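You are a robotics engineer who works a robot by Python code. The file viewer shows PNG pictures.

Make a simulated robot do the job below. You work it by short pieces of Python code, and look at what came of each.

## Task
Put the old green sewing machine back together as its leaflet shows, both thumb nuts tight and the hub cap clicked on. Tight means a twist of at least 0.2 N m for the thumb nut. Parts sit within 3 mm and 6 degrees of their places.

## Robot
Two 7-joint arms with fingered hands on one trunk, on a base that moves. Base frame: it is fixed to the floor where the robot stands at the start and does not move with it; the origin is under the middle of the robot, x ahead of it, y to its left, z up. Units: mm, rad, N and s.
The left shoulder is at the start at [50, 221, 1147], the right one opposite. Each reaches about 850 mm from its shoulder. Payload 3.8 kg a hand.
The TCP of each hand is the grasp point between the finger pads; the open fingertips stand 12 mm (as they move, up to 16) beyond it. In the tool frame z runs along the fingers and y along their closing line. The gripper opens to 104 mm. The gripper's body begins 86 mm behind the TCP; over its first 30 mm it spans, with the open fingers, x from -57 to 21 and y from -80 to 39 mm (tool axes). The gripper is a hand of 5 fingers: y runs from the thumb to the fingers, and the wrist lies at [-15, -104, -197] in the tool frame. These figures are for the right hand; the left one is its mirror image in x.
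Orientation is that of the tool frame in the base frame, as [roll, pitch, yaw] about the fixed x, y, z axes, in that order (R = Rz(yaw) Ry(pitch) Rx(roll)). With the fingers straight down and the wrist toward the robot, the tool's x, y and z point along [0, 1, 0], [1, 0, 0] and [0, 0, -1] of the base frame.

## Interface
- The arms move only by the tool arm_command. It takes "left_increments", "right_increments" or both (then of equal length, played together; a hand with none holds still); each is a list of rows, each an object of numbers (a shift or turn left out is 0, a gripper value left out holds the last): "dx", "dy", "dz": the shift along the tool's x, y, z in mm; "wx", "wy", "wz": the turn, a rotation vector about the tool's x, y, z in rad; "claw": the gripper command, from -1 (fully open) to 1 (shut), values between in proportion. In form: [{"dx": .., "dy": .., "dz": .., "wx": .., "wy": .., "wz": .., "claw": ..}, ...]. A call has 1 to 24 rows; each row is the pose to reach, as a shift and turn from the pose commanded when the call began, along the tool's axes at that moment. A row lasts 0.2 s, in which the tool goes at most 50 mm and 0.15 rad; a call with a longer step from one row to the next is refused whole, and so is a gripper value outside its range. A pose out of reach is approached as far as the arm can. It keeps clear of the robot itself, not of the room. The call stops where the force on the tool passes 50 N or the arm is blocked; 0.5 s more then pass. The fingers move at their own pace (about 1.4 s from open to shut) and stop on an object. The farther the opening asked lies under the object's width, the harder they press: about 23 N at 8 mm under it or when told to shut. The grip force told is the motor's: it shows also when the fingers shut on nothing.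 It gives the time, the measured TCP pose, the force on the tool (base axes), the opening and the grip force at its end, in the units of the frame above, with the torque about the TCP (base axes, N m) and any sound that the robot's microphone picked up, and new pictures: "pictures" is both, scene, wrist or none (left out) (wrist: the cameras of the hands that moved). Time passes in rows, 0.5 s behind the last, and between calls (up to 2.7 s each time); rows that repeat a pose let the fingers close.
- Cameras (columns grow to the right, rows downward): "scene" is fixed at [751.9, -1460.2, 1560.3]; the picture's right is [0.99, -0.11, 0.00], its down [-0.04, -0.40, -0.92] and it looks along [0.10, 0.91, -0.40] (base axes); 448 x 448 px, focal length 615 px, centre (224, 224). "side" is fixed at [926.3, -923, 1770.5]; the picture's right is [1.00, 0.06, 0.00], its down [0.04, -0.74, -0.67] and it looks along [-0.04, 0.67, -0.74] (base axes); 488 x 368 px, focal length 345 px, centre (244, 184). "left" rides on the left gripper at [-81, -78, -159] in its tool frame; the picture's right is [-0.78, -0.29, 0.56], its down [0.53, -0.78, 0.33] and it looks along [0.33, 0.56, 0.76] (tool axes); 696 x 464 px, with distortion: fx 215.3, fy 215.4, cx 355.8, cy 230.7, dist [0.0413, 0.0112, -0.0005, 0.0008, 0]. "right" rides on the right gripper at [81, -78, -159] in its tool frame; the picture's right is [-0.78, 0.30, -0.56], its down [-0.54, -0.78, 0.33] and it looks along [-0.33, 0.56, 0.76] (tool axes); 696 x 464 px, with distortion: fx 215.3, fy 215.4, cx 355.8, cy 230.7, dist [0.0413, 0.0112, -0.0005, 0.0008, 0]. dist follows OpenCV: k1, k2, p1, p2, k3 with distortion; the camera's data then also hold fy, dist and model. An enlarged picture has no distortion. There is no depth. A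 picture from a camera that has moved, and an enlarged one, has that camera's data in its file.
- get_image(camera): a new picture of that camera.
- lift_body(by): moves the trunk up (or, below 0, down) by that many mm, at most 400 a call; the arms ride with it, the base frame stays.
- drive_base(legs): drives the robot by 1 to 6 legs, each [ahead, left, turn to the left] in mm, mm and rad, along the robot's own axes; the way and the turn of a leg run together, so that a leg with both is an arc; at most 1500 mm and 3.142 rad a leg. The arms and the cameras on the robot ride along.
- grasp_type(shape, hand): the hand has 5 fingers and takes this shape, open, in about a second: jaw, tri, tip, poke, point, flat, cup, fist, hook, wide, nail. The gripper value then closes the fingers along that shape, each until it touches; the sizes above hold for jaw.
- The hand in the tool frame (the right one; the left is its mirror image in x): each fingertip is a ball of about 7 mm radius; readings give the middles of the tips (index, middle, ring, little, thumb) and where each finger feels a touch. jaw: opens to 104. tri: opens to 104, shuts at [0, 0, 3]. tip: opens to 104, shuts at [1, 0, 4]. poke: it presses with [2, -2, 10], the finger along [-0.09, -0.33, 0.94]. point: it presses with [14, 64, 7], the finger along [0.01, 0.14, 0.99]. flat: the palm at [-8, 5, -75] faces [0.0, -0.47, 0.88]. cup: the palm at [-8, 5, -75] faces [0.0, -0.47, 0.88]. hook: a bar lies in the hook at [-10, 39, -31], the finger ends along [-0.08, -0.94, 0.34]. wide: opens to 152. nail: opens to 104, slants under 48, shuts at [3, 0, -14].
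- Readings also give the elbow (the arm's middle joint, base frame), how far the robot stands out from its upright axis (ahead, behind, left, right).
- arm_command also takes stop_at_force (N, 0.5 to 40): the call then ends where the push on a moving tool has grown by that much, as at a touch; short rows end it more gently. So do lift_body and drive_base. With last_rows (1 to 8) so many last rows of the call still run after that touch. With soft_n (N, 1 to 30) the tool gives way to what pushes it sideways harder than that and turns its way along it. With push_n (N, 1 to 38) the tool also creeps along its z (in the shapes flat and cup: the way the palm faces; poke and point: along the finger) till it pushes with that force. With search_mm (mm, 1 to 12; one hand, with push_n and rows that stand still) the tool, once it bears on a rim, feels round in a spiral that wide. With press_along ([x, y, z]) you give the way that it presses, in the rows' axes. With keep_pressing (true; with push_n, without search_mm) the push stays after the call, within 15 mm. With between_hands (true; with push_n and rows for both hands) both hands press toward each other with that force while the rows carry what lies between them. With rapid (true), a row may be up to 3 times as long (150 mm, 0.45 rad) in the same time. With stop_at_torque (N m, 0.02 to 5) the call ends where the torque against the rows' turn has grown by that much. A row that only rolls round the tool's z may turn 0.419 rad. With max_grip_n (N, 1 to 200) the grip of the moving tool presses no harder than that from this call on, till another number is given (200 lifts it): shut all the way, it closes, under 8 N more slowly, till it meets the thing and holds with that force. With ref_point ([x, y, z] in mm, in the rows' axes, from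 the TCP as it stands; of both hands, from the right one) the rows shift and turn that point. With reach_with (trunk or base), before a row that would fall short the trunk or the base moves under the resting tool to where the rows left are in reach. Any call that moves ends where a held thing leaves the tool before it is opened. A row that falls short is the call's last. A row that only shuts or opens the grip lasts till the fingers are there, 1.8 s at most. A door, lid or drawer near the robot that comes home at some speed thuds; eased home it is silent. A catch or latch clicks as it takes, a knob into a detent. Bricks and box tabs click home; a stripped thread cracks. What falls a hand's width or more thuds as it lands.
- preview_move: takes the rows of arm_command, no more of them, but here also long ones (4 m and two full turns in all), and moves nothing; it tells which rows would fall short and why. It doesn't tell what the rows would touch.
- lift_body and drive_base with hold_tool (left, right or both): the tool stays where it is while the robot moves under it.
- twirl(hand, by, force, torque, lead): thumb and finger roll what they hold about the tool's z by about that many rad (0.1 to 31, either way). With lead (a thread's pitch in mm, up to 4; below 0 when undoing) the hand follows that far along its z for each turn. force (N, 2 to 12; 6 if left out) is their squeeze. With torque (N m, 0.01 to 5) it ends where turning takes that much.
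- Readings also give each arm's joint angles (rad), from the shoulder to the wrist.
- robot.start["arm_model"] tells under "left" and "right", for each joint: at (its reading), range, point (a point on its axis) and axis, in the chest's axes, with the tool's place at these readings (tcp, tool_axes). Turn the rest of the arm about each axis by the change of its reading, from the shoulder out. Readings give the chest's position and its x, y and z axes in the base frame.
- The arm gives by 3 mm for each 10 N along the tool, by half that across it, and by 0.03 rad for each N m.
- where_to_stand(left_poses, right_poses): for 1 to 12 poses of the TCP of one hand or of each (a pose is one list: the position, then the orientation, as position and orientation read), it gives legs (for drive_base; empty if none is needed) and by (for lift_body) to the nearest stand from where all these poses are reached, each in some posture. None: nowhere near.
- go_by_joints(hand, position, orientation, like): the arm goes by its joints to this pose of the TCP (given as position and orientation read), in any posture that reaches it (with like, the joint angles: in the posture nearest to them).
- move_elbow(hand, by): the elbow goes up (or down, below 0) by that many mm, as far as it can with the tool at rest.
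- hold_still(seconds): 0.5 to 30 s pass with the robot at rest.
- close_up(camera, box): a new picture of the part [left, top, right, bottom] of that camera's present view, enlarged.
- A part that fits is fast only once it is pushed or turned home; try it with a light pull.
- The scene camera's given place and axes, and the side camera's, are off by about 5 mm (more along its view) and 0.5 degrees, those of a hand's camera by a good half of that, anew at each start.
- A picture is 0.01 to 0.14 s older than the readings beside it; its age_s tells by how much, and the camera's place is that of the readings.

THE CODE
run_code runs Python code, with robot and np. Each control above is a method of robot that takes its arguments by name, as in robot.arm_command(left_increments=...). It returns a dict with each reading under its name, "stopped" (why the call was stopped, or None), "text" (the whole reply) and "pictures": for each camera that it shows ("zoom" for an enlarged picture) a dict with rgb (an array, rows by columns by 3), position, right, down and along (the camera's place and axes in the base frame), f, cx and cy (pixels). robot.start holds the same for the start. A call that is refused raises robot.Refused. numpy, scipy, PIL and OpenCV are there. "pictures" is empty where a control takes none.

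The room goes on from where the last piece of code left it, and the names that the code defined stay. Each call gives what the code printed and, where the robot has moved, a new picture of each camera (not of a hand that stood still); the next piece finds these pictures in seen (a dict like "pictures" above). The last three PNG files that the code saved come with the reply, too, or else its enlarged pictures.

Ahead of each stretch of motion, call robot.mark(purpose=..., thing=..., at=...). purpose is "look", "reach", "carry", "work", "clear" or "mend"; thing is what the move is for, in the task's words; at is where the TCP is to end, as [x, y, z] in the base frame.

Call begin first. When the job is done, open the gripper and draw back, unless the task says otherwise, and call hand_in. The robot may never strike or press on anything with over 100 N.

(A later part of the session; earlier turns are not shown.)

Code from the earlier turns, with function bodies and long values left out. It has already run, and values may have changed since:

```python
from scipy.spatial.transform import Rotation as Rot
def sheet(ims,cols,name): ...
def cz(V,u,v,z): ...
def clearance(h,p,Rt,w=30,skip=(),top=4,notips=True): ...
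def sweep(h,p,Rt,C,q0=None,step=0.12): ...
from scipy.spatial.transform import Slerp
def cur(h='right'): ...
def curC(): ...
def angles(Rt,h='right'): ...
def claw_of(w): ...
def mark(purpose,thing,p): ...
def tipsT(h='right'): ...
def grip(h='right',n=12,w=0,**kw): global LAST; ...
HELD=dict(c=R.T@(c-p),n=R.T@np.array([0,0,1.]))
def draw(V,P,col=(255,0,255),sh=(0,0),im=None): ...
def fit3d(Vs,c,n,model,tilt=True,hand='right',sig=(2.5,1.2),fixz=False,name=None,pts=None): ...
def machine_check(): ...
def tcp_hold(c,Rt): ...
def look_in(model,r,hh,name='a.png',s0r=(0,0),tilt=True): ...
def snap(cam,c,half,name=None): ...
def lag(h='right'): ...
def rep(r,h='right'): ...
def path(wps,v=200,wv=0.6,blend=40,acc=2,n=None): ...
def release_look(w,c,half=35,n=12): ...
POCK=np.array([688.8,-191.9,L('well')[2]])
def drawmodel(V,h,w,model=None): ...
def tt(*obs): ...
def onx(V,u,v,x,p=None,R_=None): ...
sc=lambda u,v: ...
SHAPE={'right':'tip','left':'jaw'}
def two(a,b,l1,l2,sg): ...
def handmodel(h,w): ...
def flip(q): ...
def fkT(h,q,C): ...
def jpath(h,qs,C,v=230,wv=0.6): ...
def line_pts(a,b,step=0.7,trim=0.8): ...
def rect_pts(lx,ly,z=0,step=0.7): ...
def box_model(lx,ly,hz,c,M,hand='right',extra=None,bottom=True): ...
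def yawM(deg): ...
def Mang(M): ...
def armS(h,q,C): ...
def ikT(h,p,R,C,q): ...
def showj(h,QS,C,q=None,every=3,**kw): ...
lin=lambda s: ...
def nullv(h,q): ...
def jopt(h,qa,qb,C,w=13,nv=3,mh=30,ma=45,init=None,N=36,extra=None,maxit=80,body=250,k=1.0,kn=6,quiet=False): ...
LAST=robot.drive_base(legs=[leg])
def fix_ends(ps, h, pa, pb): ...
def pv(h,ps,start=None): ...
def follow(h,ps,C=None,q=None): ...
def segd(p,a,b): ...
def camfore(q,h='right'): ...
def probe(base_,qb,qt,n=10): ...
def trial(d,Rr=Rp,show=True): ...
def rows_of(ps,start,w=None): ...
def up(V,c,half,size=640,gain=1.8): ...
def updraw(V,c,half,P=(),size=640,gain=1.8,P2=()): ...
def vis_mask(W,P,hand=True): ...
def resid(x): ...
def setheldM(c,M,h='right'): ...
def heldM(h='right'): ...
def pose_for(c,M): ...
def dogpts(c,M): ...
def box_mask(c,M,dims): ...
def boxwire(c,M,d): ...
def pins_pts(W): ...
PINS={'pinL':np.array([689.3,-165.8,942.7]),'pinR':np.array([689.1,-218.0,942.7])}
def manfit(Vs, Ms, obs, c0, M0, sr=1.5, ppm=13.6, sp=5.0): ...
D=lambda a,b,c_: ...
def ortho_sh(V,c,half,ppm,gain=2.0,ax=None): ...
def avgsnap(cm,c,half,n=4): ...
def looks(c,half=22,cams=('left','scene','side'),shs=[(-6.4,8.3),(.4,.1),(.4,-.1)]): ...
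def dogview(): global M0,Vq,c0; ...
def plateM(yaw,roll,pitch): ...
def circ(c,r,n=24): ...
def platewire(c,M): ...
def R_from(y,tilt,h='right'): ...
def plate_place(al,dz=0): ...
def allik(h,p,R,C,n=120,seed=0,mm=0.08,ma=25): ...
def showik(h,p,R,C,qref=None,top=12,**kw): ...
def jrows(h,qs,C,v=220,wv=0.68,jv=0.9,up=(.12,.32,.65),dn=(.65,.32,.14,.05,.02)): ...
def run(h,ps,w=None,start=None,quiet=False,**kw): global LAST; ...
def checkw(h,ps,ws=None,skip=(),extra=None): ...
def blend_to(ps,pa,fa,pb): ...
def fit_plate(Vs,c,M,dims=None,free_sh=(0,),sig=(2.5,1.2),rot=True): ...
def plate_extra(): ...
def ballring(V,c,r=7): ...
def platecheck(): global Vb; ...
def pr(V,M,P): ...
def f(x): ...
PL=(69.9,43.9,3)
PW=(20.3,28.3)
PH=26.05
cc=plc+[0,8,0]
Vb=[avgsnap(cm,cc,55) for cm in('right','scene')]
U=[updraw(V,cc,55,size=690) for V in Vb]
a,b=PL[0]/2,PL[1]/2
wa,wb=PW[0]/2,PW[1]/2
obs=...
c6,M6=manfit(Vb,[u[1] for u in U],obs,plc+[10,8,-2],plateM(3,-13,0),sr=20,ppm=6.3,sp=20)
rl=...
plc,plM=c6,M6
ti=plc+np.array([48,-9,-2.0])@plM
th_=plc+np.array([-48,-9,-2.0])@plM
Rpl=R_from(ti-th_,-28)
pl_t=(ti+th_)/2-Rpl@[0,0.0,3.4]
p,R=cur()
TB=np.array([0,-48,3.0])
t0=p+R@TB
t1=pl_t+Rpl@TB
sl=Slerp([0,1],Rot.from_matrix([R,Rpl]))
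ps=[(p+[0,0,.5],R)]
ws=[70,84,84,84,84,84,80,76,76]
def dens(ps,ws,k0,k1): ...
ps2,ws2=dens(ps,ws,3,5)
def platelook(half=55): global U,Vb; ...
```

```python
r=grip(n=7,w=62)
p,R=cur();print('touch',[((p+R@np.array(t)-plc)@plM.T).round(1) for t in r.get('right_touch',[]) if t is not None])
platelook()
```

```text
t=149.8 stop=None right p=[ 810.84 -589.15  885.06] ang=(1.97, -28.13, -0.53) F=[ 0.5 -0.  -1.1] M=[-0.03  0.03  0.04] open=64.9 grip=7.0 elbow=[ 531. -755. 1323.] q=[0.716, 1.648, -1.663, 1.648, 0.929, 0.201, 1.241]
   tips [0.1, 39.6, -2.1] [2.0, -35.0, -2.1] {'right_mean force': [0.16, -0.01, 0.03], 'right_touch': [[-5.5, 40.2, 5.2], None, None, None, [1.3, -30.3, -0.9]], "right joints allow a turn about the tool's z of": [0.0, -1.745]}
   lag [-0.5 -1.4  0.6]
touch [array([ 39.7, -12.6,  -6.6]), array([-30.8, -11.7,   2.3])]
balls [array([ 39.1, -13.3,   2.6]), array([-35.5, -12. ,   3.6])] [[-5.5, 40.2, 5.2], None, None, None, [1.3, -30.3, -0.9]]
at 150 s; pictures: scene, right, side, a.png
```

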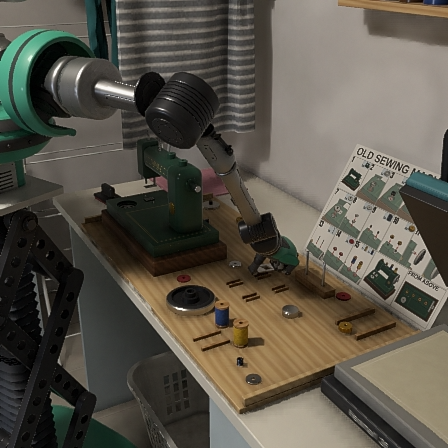

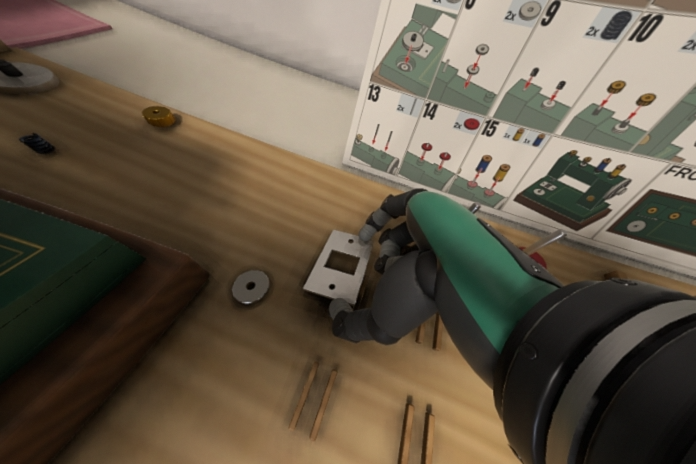

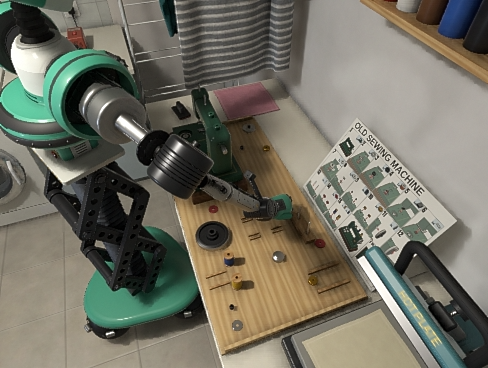

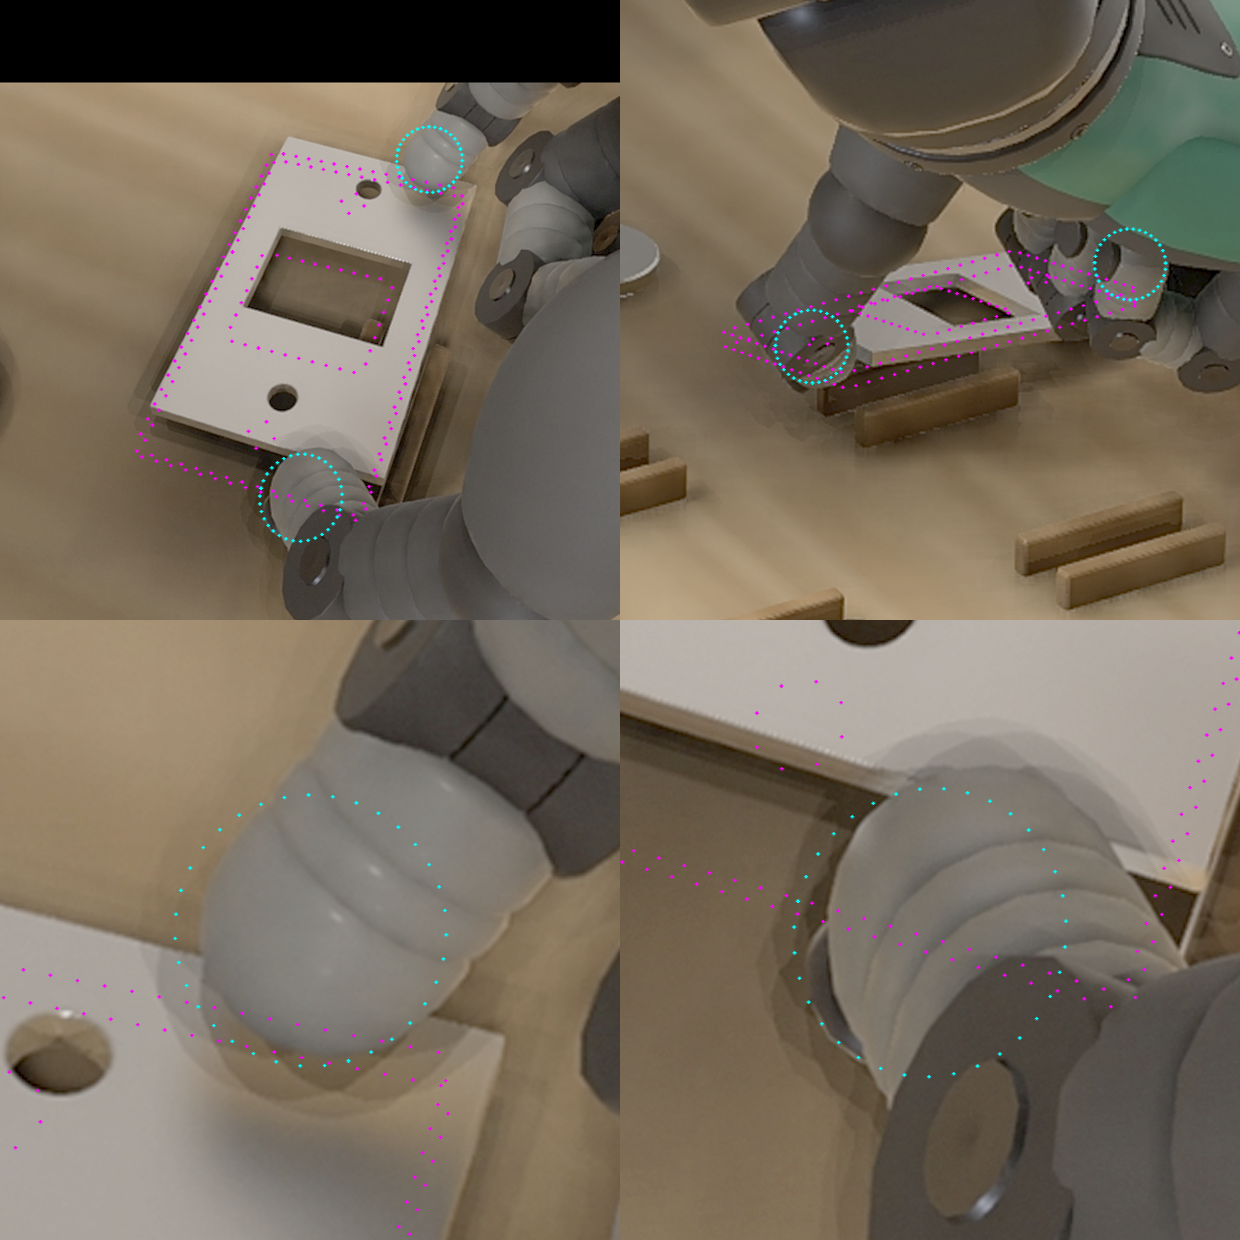

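```python
mark('mend','needle plate',cur()[0])
LAST=robot.grasp_type(shape='tip',hand='right');SHAPE['right']='tip';rep(LAST)
platelook(60)
```

```text
t=150.8 stop=None right p=[ 810.87 -589.03  884.96] ang=(1.97, -28.14, -0.53) F=[ 0.1 -0.6  0.8] M=[ 0.01 -0.   -0.01] open=97.0 grip=0.1 elbow=[ 531. -755. 1323.] q=[0.716, 1.648, -1.663, 1.648, 0.929, 0.201, 1.241]
   tips [-0.6, 58.4, 2.3] [0.1, -58.7, 2.4] {}
   lag [-1.  -1.   0.6]
balls [array([ 57.9, -10.7,  -1.2]), array([-59.2, -10.3,  -1.1])] None
at 151 s; pictures: scene, right, side, a.png
```

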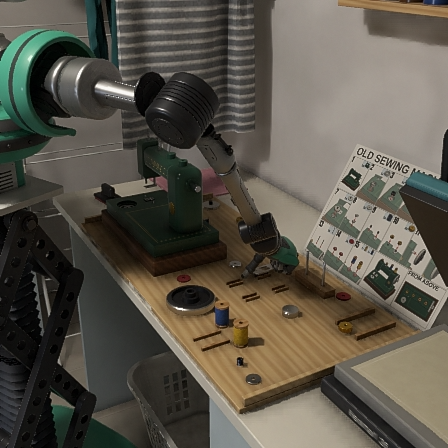

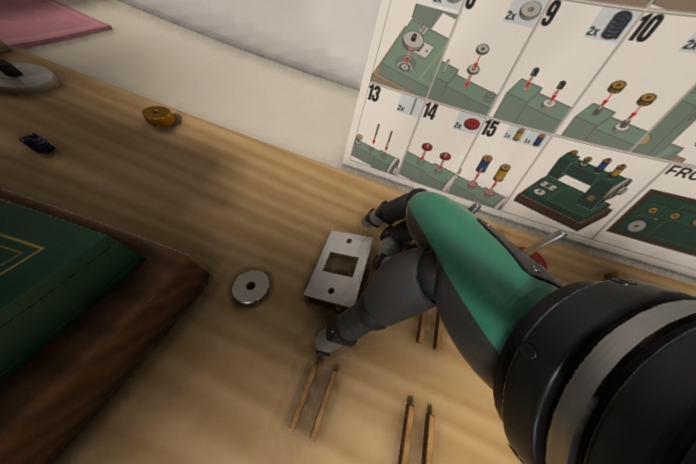

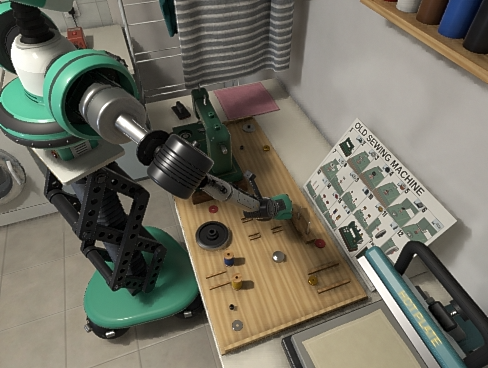

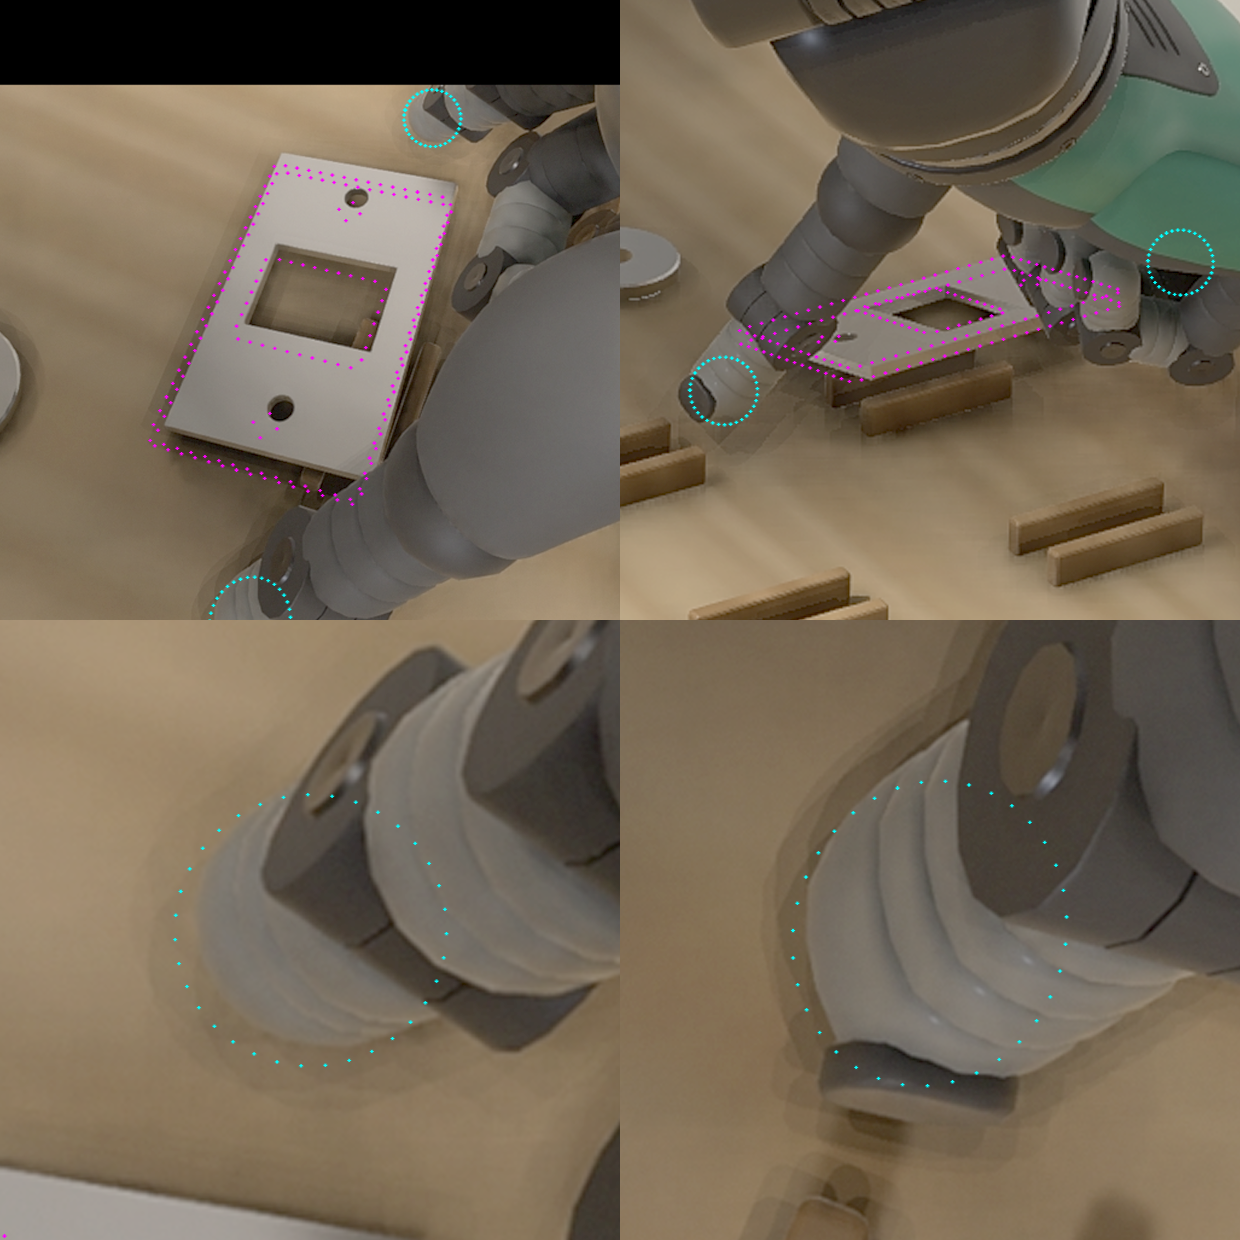

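```python
c7,M7,_=fit3d(Vb,plc+[3.8,-0.8,0],plM,None,sig=(1.6,1.1),pts=box_model(*PL,plc+[3.8,-.8,0],plM,extra=plate_extra()));print(c7,Mang(M7),M7.round(3))
print('corner z',[(c7+np.array([i*a,j*b,-3])@M7).round(1) for i in(-1,1) for j in(-1,1)])
sheet([updraw(V,plc,60,P=platewire(c7,M7),size=690)[0] for V in Vb],2,'a.png')
print('balls',[((t-c7)@M7.T).round(1) for t in tipsT()])
```

```text
[ 815.05570517 -578.45118498  881.34427237] {'yaw': 3.27, 'n': array([-0.003,  0.244,  0.97 ])} [[ 0.998  0.057 -0.011]
 [-0.058  0.968 -0.243]
 [-0.003  0.244  0.97 ]]
corner z [array([ 781.4, -602.4,  884.2]), array([ 778.9, -559.9,  873.5]), array([ 851.2, -598.4,  883.4]), array([ 848.7, -555.9,  872.7])]
balls [array([ 53.6, -11.1,  -1.4]), array([-63.5,  -7.9,  -0.6])]
at 151 s; pictures: a.png
```

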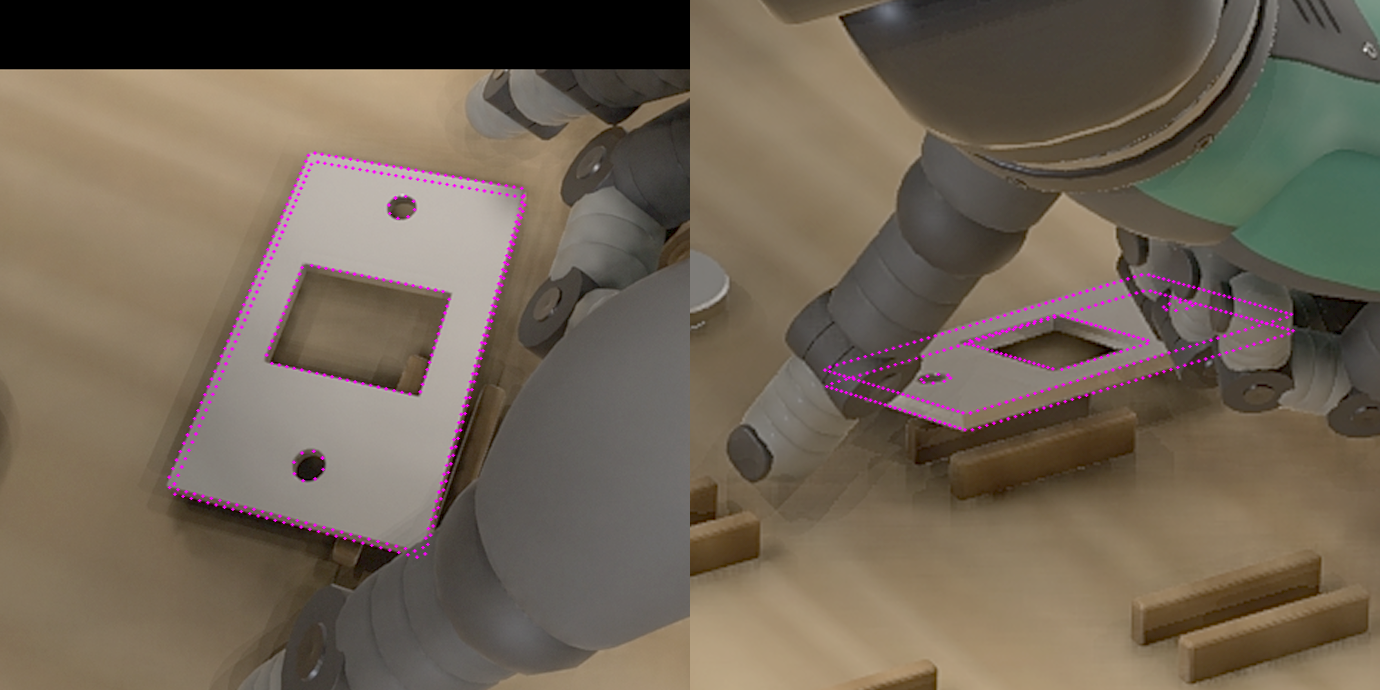

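```python
plc,plM=c7,M7
p,R=cur();d=np.array([0.8,1.5,-0.4])
mark('reach','needle plate',p+d)
r=run('right',[(p+d*.6,R),(p+d,R),(p+d,R),(p+d,R)],w=[88,82,82,0],max_grip_n=7.5)
p,R=cur();print('touch',[((p+R@np.array(t)-plc)@plM.T).round(1) for t in r.get('right_touch',[]) if t is not None])
platelook()
```

```text
t=154.6 stop=None right p=[ 811.7  -585.81  885.26] ang=(1.98, -28.02, -0.52) F=[-0.8  0.   0. ] M=[-0.01 -0.02  0.  ] open=64.7 grip=7.6 elbow=[ 532. -754. 1318.] q=[0.719, 1.642, -1.663, 1.648, 0.937, 0.194, 1.232]
   tips [-1.0, 39.9, 4.1] [1.4, -40.5, 2.7] {'right_mean force': [0.0, 0.13, 0.1], 'right_touch': [[0.5, 36.4, 3.9], None, None, None, [-0.2, -34.3, 2.5]], "right joints allow a turn about the tool's z of": [0.0, -1.745]}
   lag [-0.4 -3.2  0.3]
touch [array([32.6, -5.7, -0.7]), array([-38.1,  -5.6,   0.1])]
balls [array([36.1, -6.8, -1.8]), array([-44.2,  -4.1,   1.1])] [[0.5, 36.4, 3.9], None, None, None, [-0.2, -34.3, 2.5]]
at 155 s; pictures: scene, right, side, a.png
```

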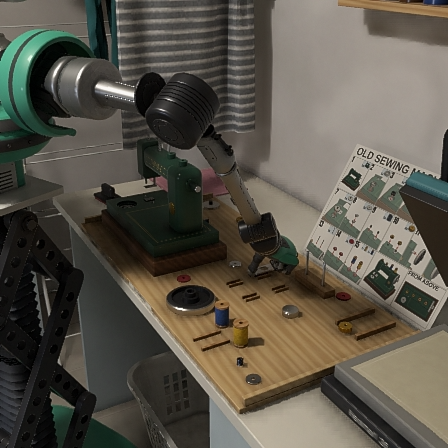

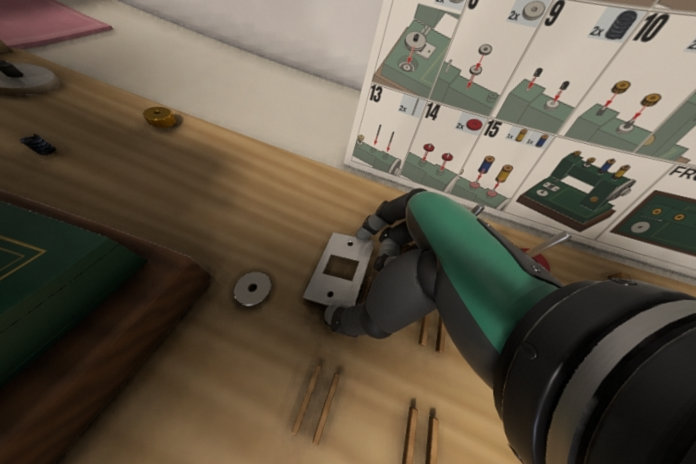

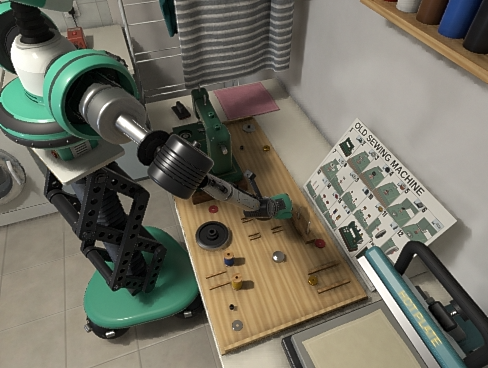

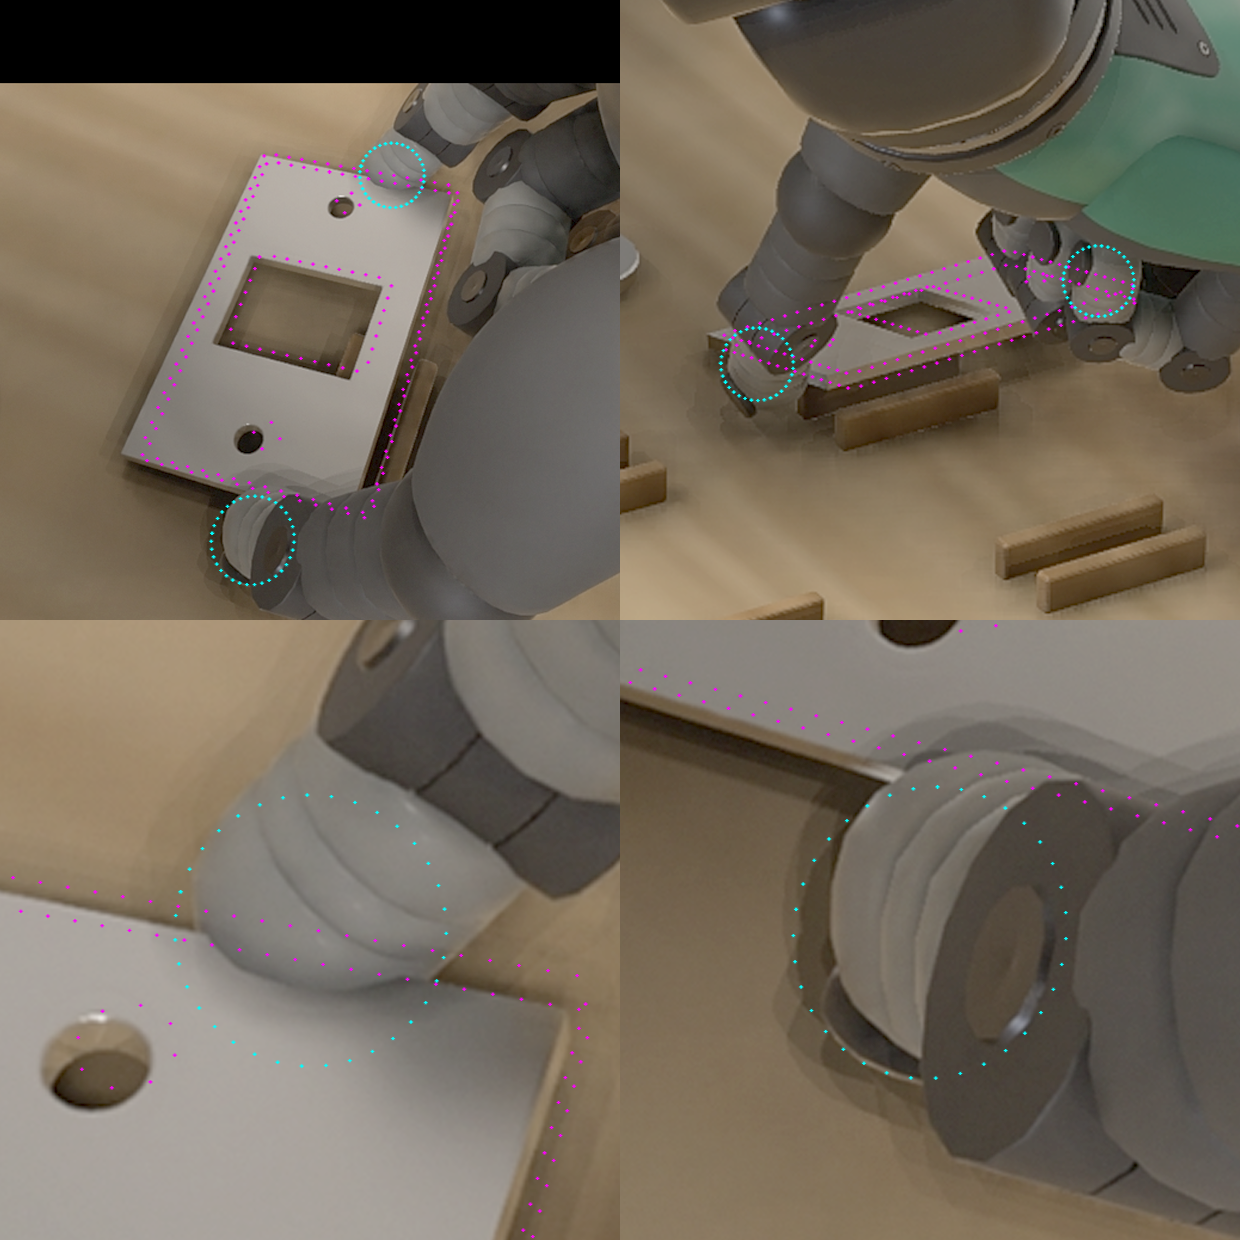

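```python
p0,R0=cur();mark('carry','needle plate',[678,-192,955])
ps=[(p0+[0,0,z],R0) for z in(0,2,6,12,20,29,36,39,40)]
r=run('right',ps,max_grip_n=10);print(r.get('right_touch'))
p,R=cur();cg=plc+[-2.8,1.5,0]+(p-p0);Mg=plM@Rot.from_euler('z',np.radians(-2)).as_matrix().T
Vb=[avgsnap(cm,cg,55) for cm in('right','scene')]
c8,M8,_=fit3d(Vb,cg,Mg,None,sig=(2.5,1.6,1.1),pts=box_model(*PL,cg,Mg,extra=plate_extra()));print(c8-cg,Mang(M8),M8.round(3))
print('balls',[((t-c8)@M8.T).round(1) for t in tipsT()])
sheet([updraw(V,cg,55,P=platewire(c8,M8),size=690)[0] for V in Vb],2,'a.png')
```

```text
t=156.8 stop=None right p=[ 812.   -587.99  924.85] ang=(2.05, -28.0, -0.61) F=[-0.1  0.3 -0.9] M=[0.   0.   0.02] open=66.1 grip=10.4 elbow=[ 513. -758. 1351.] q=[0.614, 1.754, -1.499, 1.754, 0.719, 0.154, 1.473]
   tips [-1.0, 39.9, 4.1] [1.4, -40.5, 2.7] {'right_touch': [[0.6, 36.1, 3.4], None, None, None, [0.0, -34.4, 3.4]], "right joints allow a turn about the tool's z of": [3.142, -6.109]}
   lag [-0.8 -1.1  0.4]
[[0.6, 36.1, 3.4], None, None, None, [0.0, -34.4, 3.4]]
[0.36708446 0.35387591 0.31871247] {'yaw': 1.74, 'n': array([-0.002,  0.329,  0.944])} [[ 1.     0.03  -0.009]
 [-0.032  0.944 -0.329]
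 [-0.002  0.329  0.944]]
balls [array([38.6, -7.3, -3.2]), array([-41.8,  -7.1,  -0.4])]
at 157 s; pictures: scene, right, side, a.png
```

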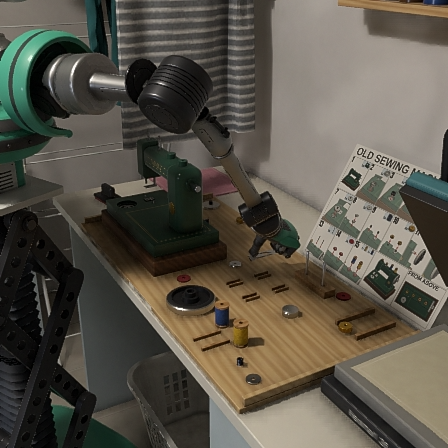

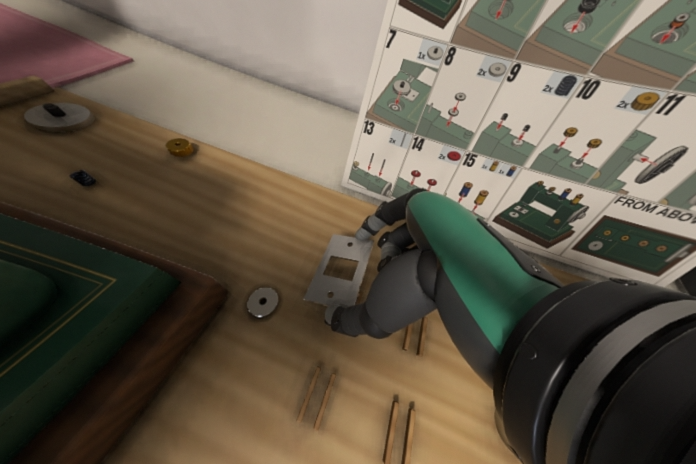

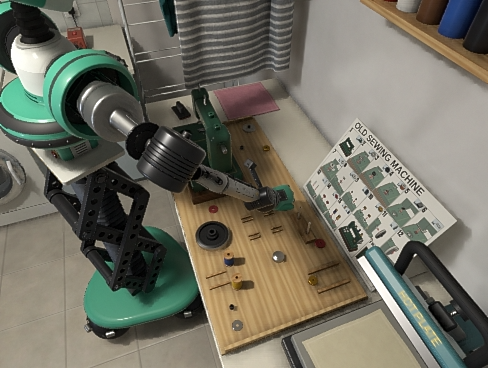

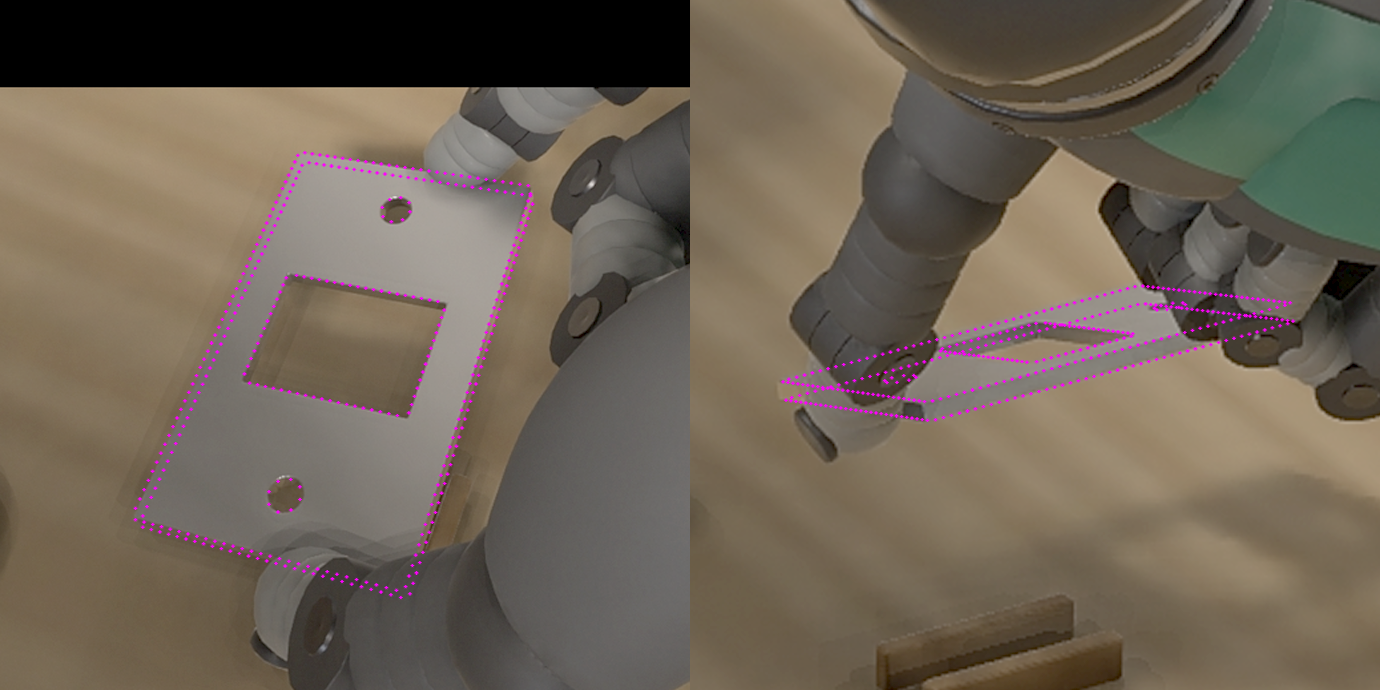

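```python
setheldM(c8,M8)
def plate_place(al,dz=0):
    a=np.radians(al);M=np.array([[0,-1,0],[np.cos(a),0,-np.sin(a)],[np.sin(a),0,np.cos(a)]])
    hc=(PINS['pinL']+PINS['pinR'])/2;c=hc+[0,0,22*np.sin(a)+dz]+3*M[2];return c,M
def loadS(pts,r): return np.c_[HELD['c']+np.array(pts,float)@HELD['M'],np.full(len(pts),r)]
ex=loadS([(i*33,j*20,-1.5) for i in(-1,-.5,0,.5,1) for j in(-1,0,1)],2.5)
for al in(8,12,15):
    c,M=plate_place(al,max(0,8.8-1.5-29*np.sin(np.radians(al))));p,R=pose_for(c,M);print(al,p.round(1),angles(R),clearance('right',p,R,66,top=5))
c,M=plate_place(13,1);pf,Rf=pose_for(c,M);hov=pf+[-48,0,16]
q0=np.array(LAST['right_joint angles']);C=curC()
s=sweep('right',hov,Rf,C,q0=[1.67,-0.13,-2.25,1.67,-1.53,1.7,0.81]);qh=max(s,key=lambda o:o[0])[2];print(qh)
Qc=jopt('right',q0,qh,C,w=66,init=[[1.0,1.62,-1.6,1.96,0.35,0.4,1.2],[1.3,1.46,-1.6,1.99,-0.1,0.62,0.95],[1.49,1.05,-1.57,1.91,-0.59,0.96,0.71],[1.72,0.51,-1.85,1.98,-1.3,1.44,0.6]],mh=35,k=1.5,kn=4,N=44,extra=ex);print(Qc.round(2));_=showj('right',Qc,C,every=4)
ps,_=jrows('right',Qc,C,wv=0.62);ps=blend_to(ps,cur(),fkT('right',q0,C),(hov,Rf));hc=checkw('right',ps,None,extra=ex)
```

```text
8 [ 679.9 -190.7  953.7] (-89.68, -39.21, -0.05) [('tips/pinR', 5.2), ('tips/pinL', 7.6), ('little/bed', 9.5), ('index/bed', 14.7), ('thumb/head', 14.9)]
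12 [ 680.3 -190.7  953.9] (-89.68, -35.21, -0.08) [('tips/pinR', 5.2), ('tips/pinL', 7.5), ('cam/towel', 8.4), ('thumb/head', 10.8), ('little/bed', 13.8)]
15 [ 680.6 -190.7  954.2] (-89.69, -32.21, -0.09) [('tips/pinR', 5.2), ('cam/towel', 6.1), ('tips/pinL', 7.5), ('thumb/head', 7.8), ('index/head', 12.3)]
[ 1.67 -0.15 -2.26  1.66 -1.54  1.71  0.84]
cost 2.79 hand [27 31 44 38 39 38 46 45 42 39 37 35 35 42 41 40 40 39 39 37 35 35 35 35
 35 35 35 38 35 35 35 35 38 42 38 36 37 34 31 28 29 24 20 14] arm 58.0 body 266.0
[[ 0.61  1.75 -1.5   1.75  0.72  0.15  1.47]
 [ 0.93  1.56 -1.6   1.69  0.39  0.73  1.38]
 [ 1.32  1.32 -1.59  1.8  -0.2   0.68  1.58]
 [ 1.6   1.03 -1.62  2.02 -0.91  0.75  1.24]
 [ 1.76  0.44 -1.84  1.97 -1.33  1.44  0.68]
 [ 1.67 -0.15 -2.26  1.66 -1.54  1.71  0.84]]
0 [ 812. -586.  928.] [  3. -29.  -0.] [ 0.62  1.75 -1.5   1.75  0.72  0.17  1.47] 0.0 
4 [ 822. -511.  969.] [ 19. -36.  13.] [ 0.66  1.68 -1.48  1.72  0.62  0.45  1.38] 0.08 
8 [ 810. -406. 1039.] [ 41. -39.  32.] [ 0.73  1.55 -1.38  1.7   0.36  0.74  1.39] 0.22 
12 [ 792. -277. 1119.] [ 77. -18.  40.] [ 0.98  1.35 -1.28  1.77 -0.2   0.71  1.65] 0.31 
16 [ 769. -210. 1159.] [111.  15.  34.] [ 1.17  1.23 -1.29  1.88 -0.6   0.68  1.65] 0.29 
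20 [ 735. -169. 1176.] [137.  38.  17.] [ 1.29  1.12 -1.31  1.97 -0.87  0.73  1.51] 0.28 
24 [ 691. -141. 1172.] [159.  47.  -3.] [ 1.37  1.   -1.34  2.02 -1.08  0.87  1.31] 0.28 
28 [ 648. -131. 1149.] [-176.   43.  -22.] [ 1.44  0.85 -1.41  2.04 -1.23  1.09  1.09] 0.26 
32 [ 617. -139. 1114.] [-144.   26.  -32.] [ 1.52  0.67 -1.51  2.02 -1.34  1.34  0.87] 0.22 
36 [ 606. -161. 1070.] [-111.    3.  -26.] [ 1.58  0.46 -1.68  1.97 -1.45  1.6   0.71] 0.18 
40 [ 618. -186. 1003.] [-93. -19.  -7.] [ 1.57  0.15 -1.94  1.8  -1.61  1.81  0.72] 0.16 
44 [ 633. -192.  969.] [-90. -34.  -0.] [ 1.51 -0.03 -2.11  1.66 -1.72  1.88  0.83] 0.18 
46 [ 634. -192.  968.] [-90. -34.  -0.] [ 1.51 -0.04 -2.11  1.66 -1.72  1.89  0.83] 0.18 
51 rows; hand [25, 25, 32, 40, 36, 36, 41, 45, 41, 37, 34, 41, 40, 39, 39, 39, 37, 34, 34, 35, 35, 35, 35, 35, 35, 35, 33, 36, 38, 37, 36, 32, 29, 27, 27, 30, 35, 40, 39, 36, 36, 38, 34, 30, 28, 23, 20, 17, 16, 16, 16] ('load/bed', 16.4) arm (58, 'towel') ikerr 0.0 margin 0.12 end [ 1.51 -0.04 -2.12  1.66 -1.72  1.89  0.82]
  steps 38 0.122 every row is in reach
at 157 s; pictures: scene, side
```

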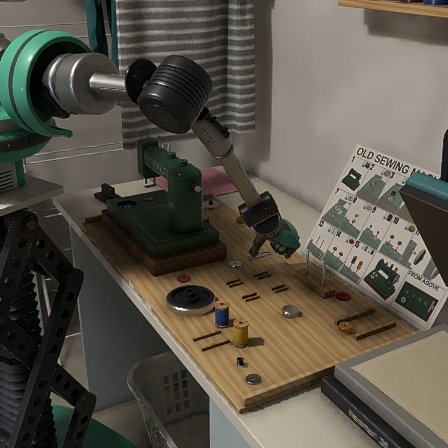

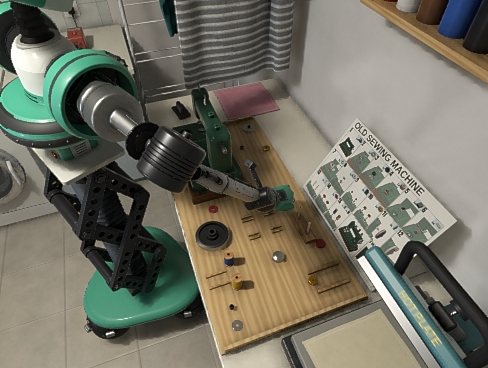

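```python
def run(h,ps,w=None,start=None,quiet=False,watch=None,**kw):
    global LAST
    start=cur(h) if start is None else start;k=-(-len(ps)//24);m=-(-len(ps)//k);Qf=follow(h,ps) if watch else None
    for i in range(0,len(ps),m):
        ch=ps[i:i+m];rows=rows_of(ch,start,w if w is None or np.isscalar(w) else None)
        if w is not None and not np.isscalar(w):
            for row,ww in zip(rows,w[i:i+m]):
                if ww is not None: row['claw']=claw_of(ww)
        r=robot.arm_command(**{h+'_increments':rows},**kw);LAST=r;start=ch[-1]
        if r['stopped']: break
        if watch and i+m<len(ps):
            dv=np.abs(np.array(r[h+'_joint angles'])-Qf[i+len(ch)-1]).max()
            if dv>watch: print('POSTURE OFF',dv,Qf[i+len(ch)-1].round(2));break
    if not quiet: rep(r,h)
    return r
hov=pf+[-51,0,23]
ps,_=jrows('right',Qc,C,wv=0.62);ps=blend_to(ps,cur(),fkT('right',q0,C),(hov,Rf));hc=checkw('right',ps,None,extra=ex)
mark('carry','needle plate',pf)
r=run('right',ps,watch=0.9);print(r.get('right_touch'))
c0,M0=heldM()
Vb=[avgsnap(cm,c0+[20,0,-10],62) for cm in('right','left','scene','side')]
sheet([updraw(V,c0+[15,0,-8],62,P=platewire(c0,M0)[::2],size=620)[0] for V in Vb],2,'a.png')
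```

```text
51 rows; hand [25, 25, 33, 40, 37, 36, 41, 45, 41, 37, 33, 40, 39, 38, 37, 38, 37, 35, 35, 36, 36, 35, 35, 36, 37, 35, 34, 37, 42, 40, 37, 32, 29, 27, 28, 31, 36, 42, 40, 37, 38, 40, 37, 32, 29, 25, 21, 20, 19, 19, 19] ('load/foot', 19.1) arm (59, 'towel') ikerr 0.0 margin 0.11 end [ 1.53 -0.04 -2.1   1.68 -1.71  1.9   0.83]
  steps 38 0.122 every row is in reach
t=166.7 stop=stopped in row 8 (right hand): the held thing left the tool; the commanded pose is now the measured one right p=[ 602.69 -156.84 1083.36] ang=(-113.55, 5.2, -26.93) F=[-0.4 -0.5 -0.5] M=[-0.03 -0.03 -0.02] open=21.1 grip=0.0 elbow=[ 696. -471. 1338.] q=[1.621, 0.476, -1.682, 1.979, -1.398, 1.552, 0.716]
   tips [-0.7, 19.4, 4.2] [0.1, -20.3, 2.7] {"right joints allow a turn about the tool's z of": [2.269, -2.094], 'heard': 'thud', 'stopped in row 8 (right hand)': 'the held thing left the tool; the commanded pose is now the measured one'}
   lag [ 0.3 -1.   1.8]
None
at 167 s; pictures: scene, right, side, a.png
```

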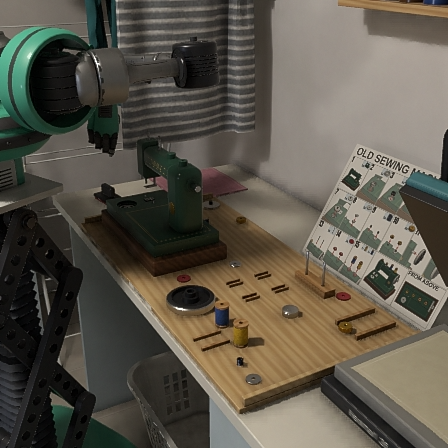

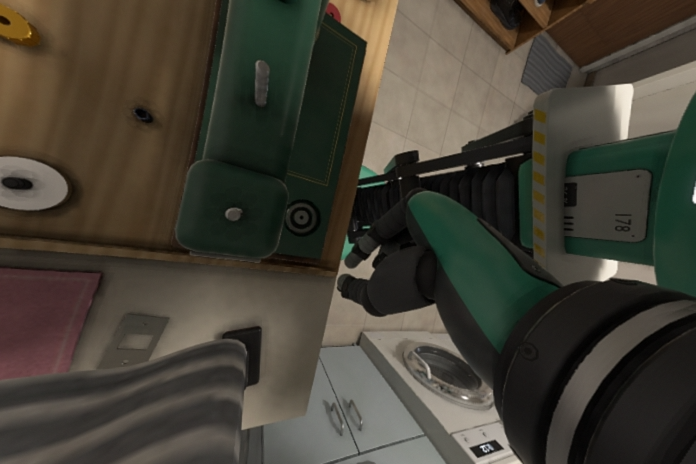

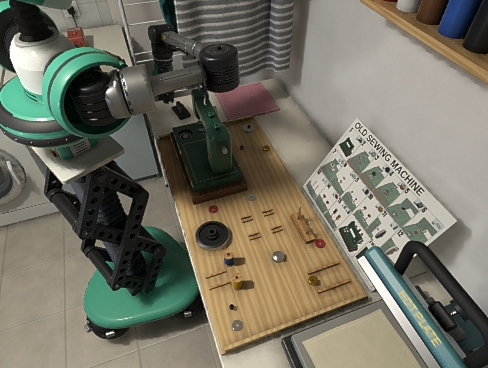

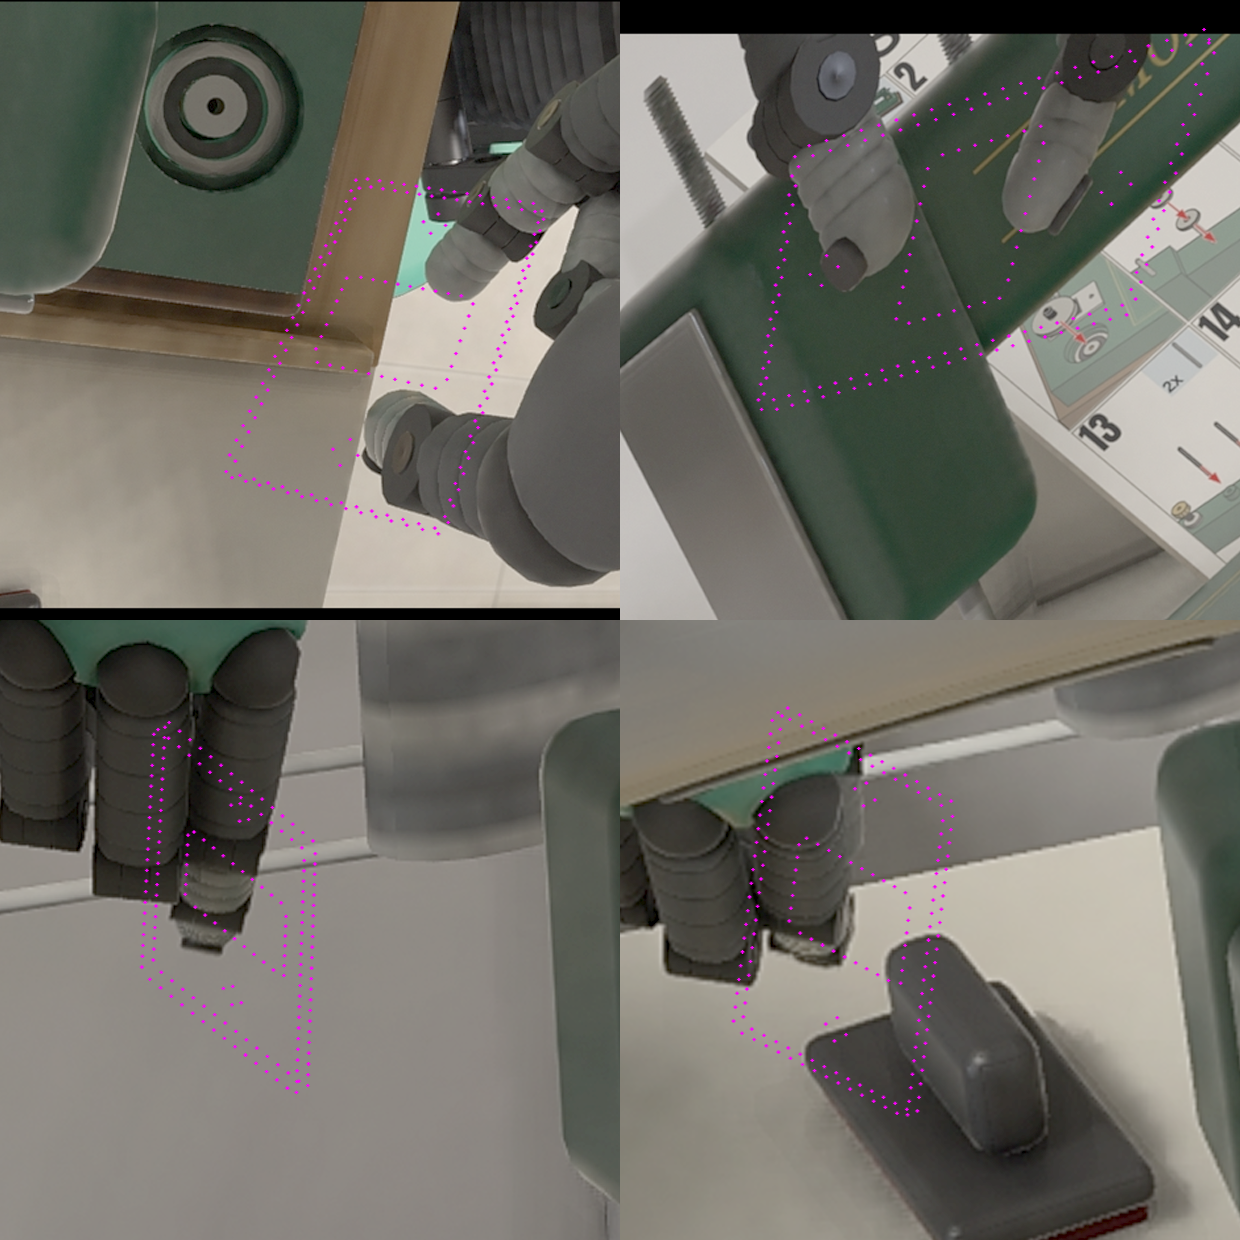

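```python
V0=dict(seen['right'],cam='right');g=cz(V0,134,340,865.3);print(g)
Vb=[avgsnap(cm,g,60) for cm in('right','left','scene','side')]
U=[updraw(V,g,60,size=620) for V in Vb];sheet([u[0] for u in U],2,'a.png')
Vw=[snap(cm,g+[0,0,60],230) for cm in('right','left')]+[snap('left',POCK,40),avgsnap('scene',POCK+[-30,0,0],60)]
sheet([draw(V,[]) for V in Vw],2,'b.png')
```

```text
[787.   16.8 865.3]
at 167 s; pictures: a.png, b.png
```

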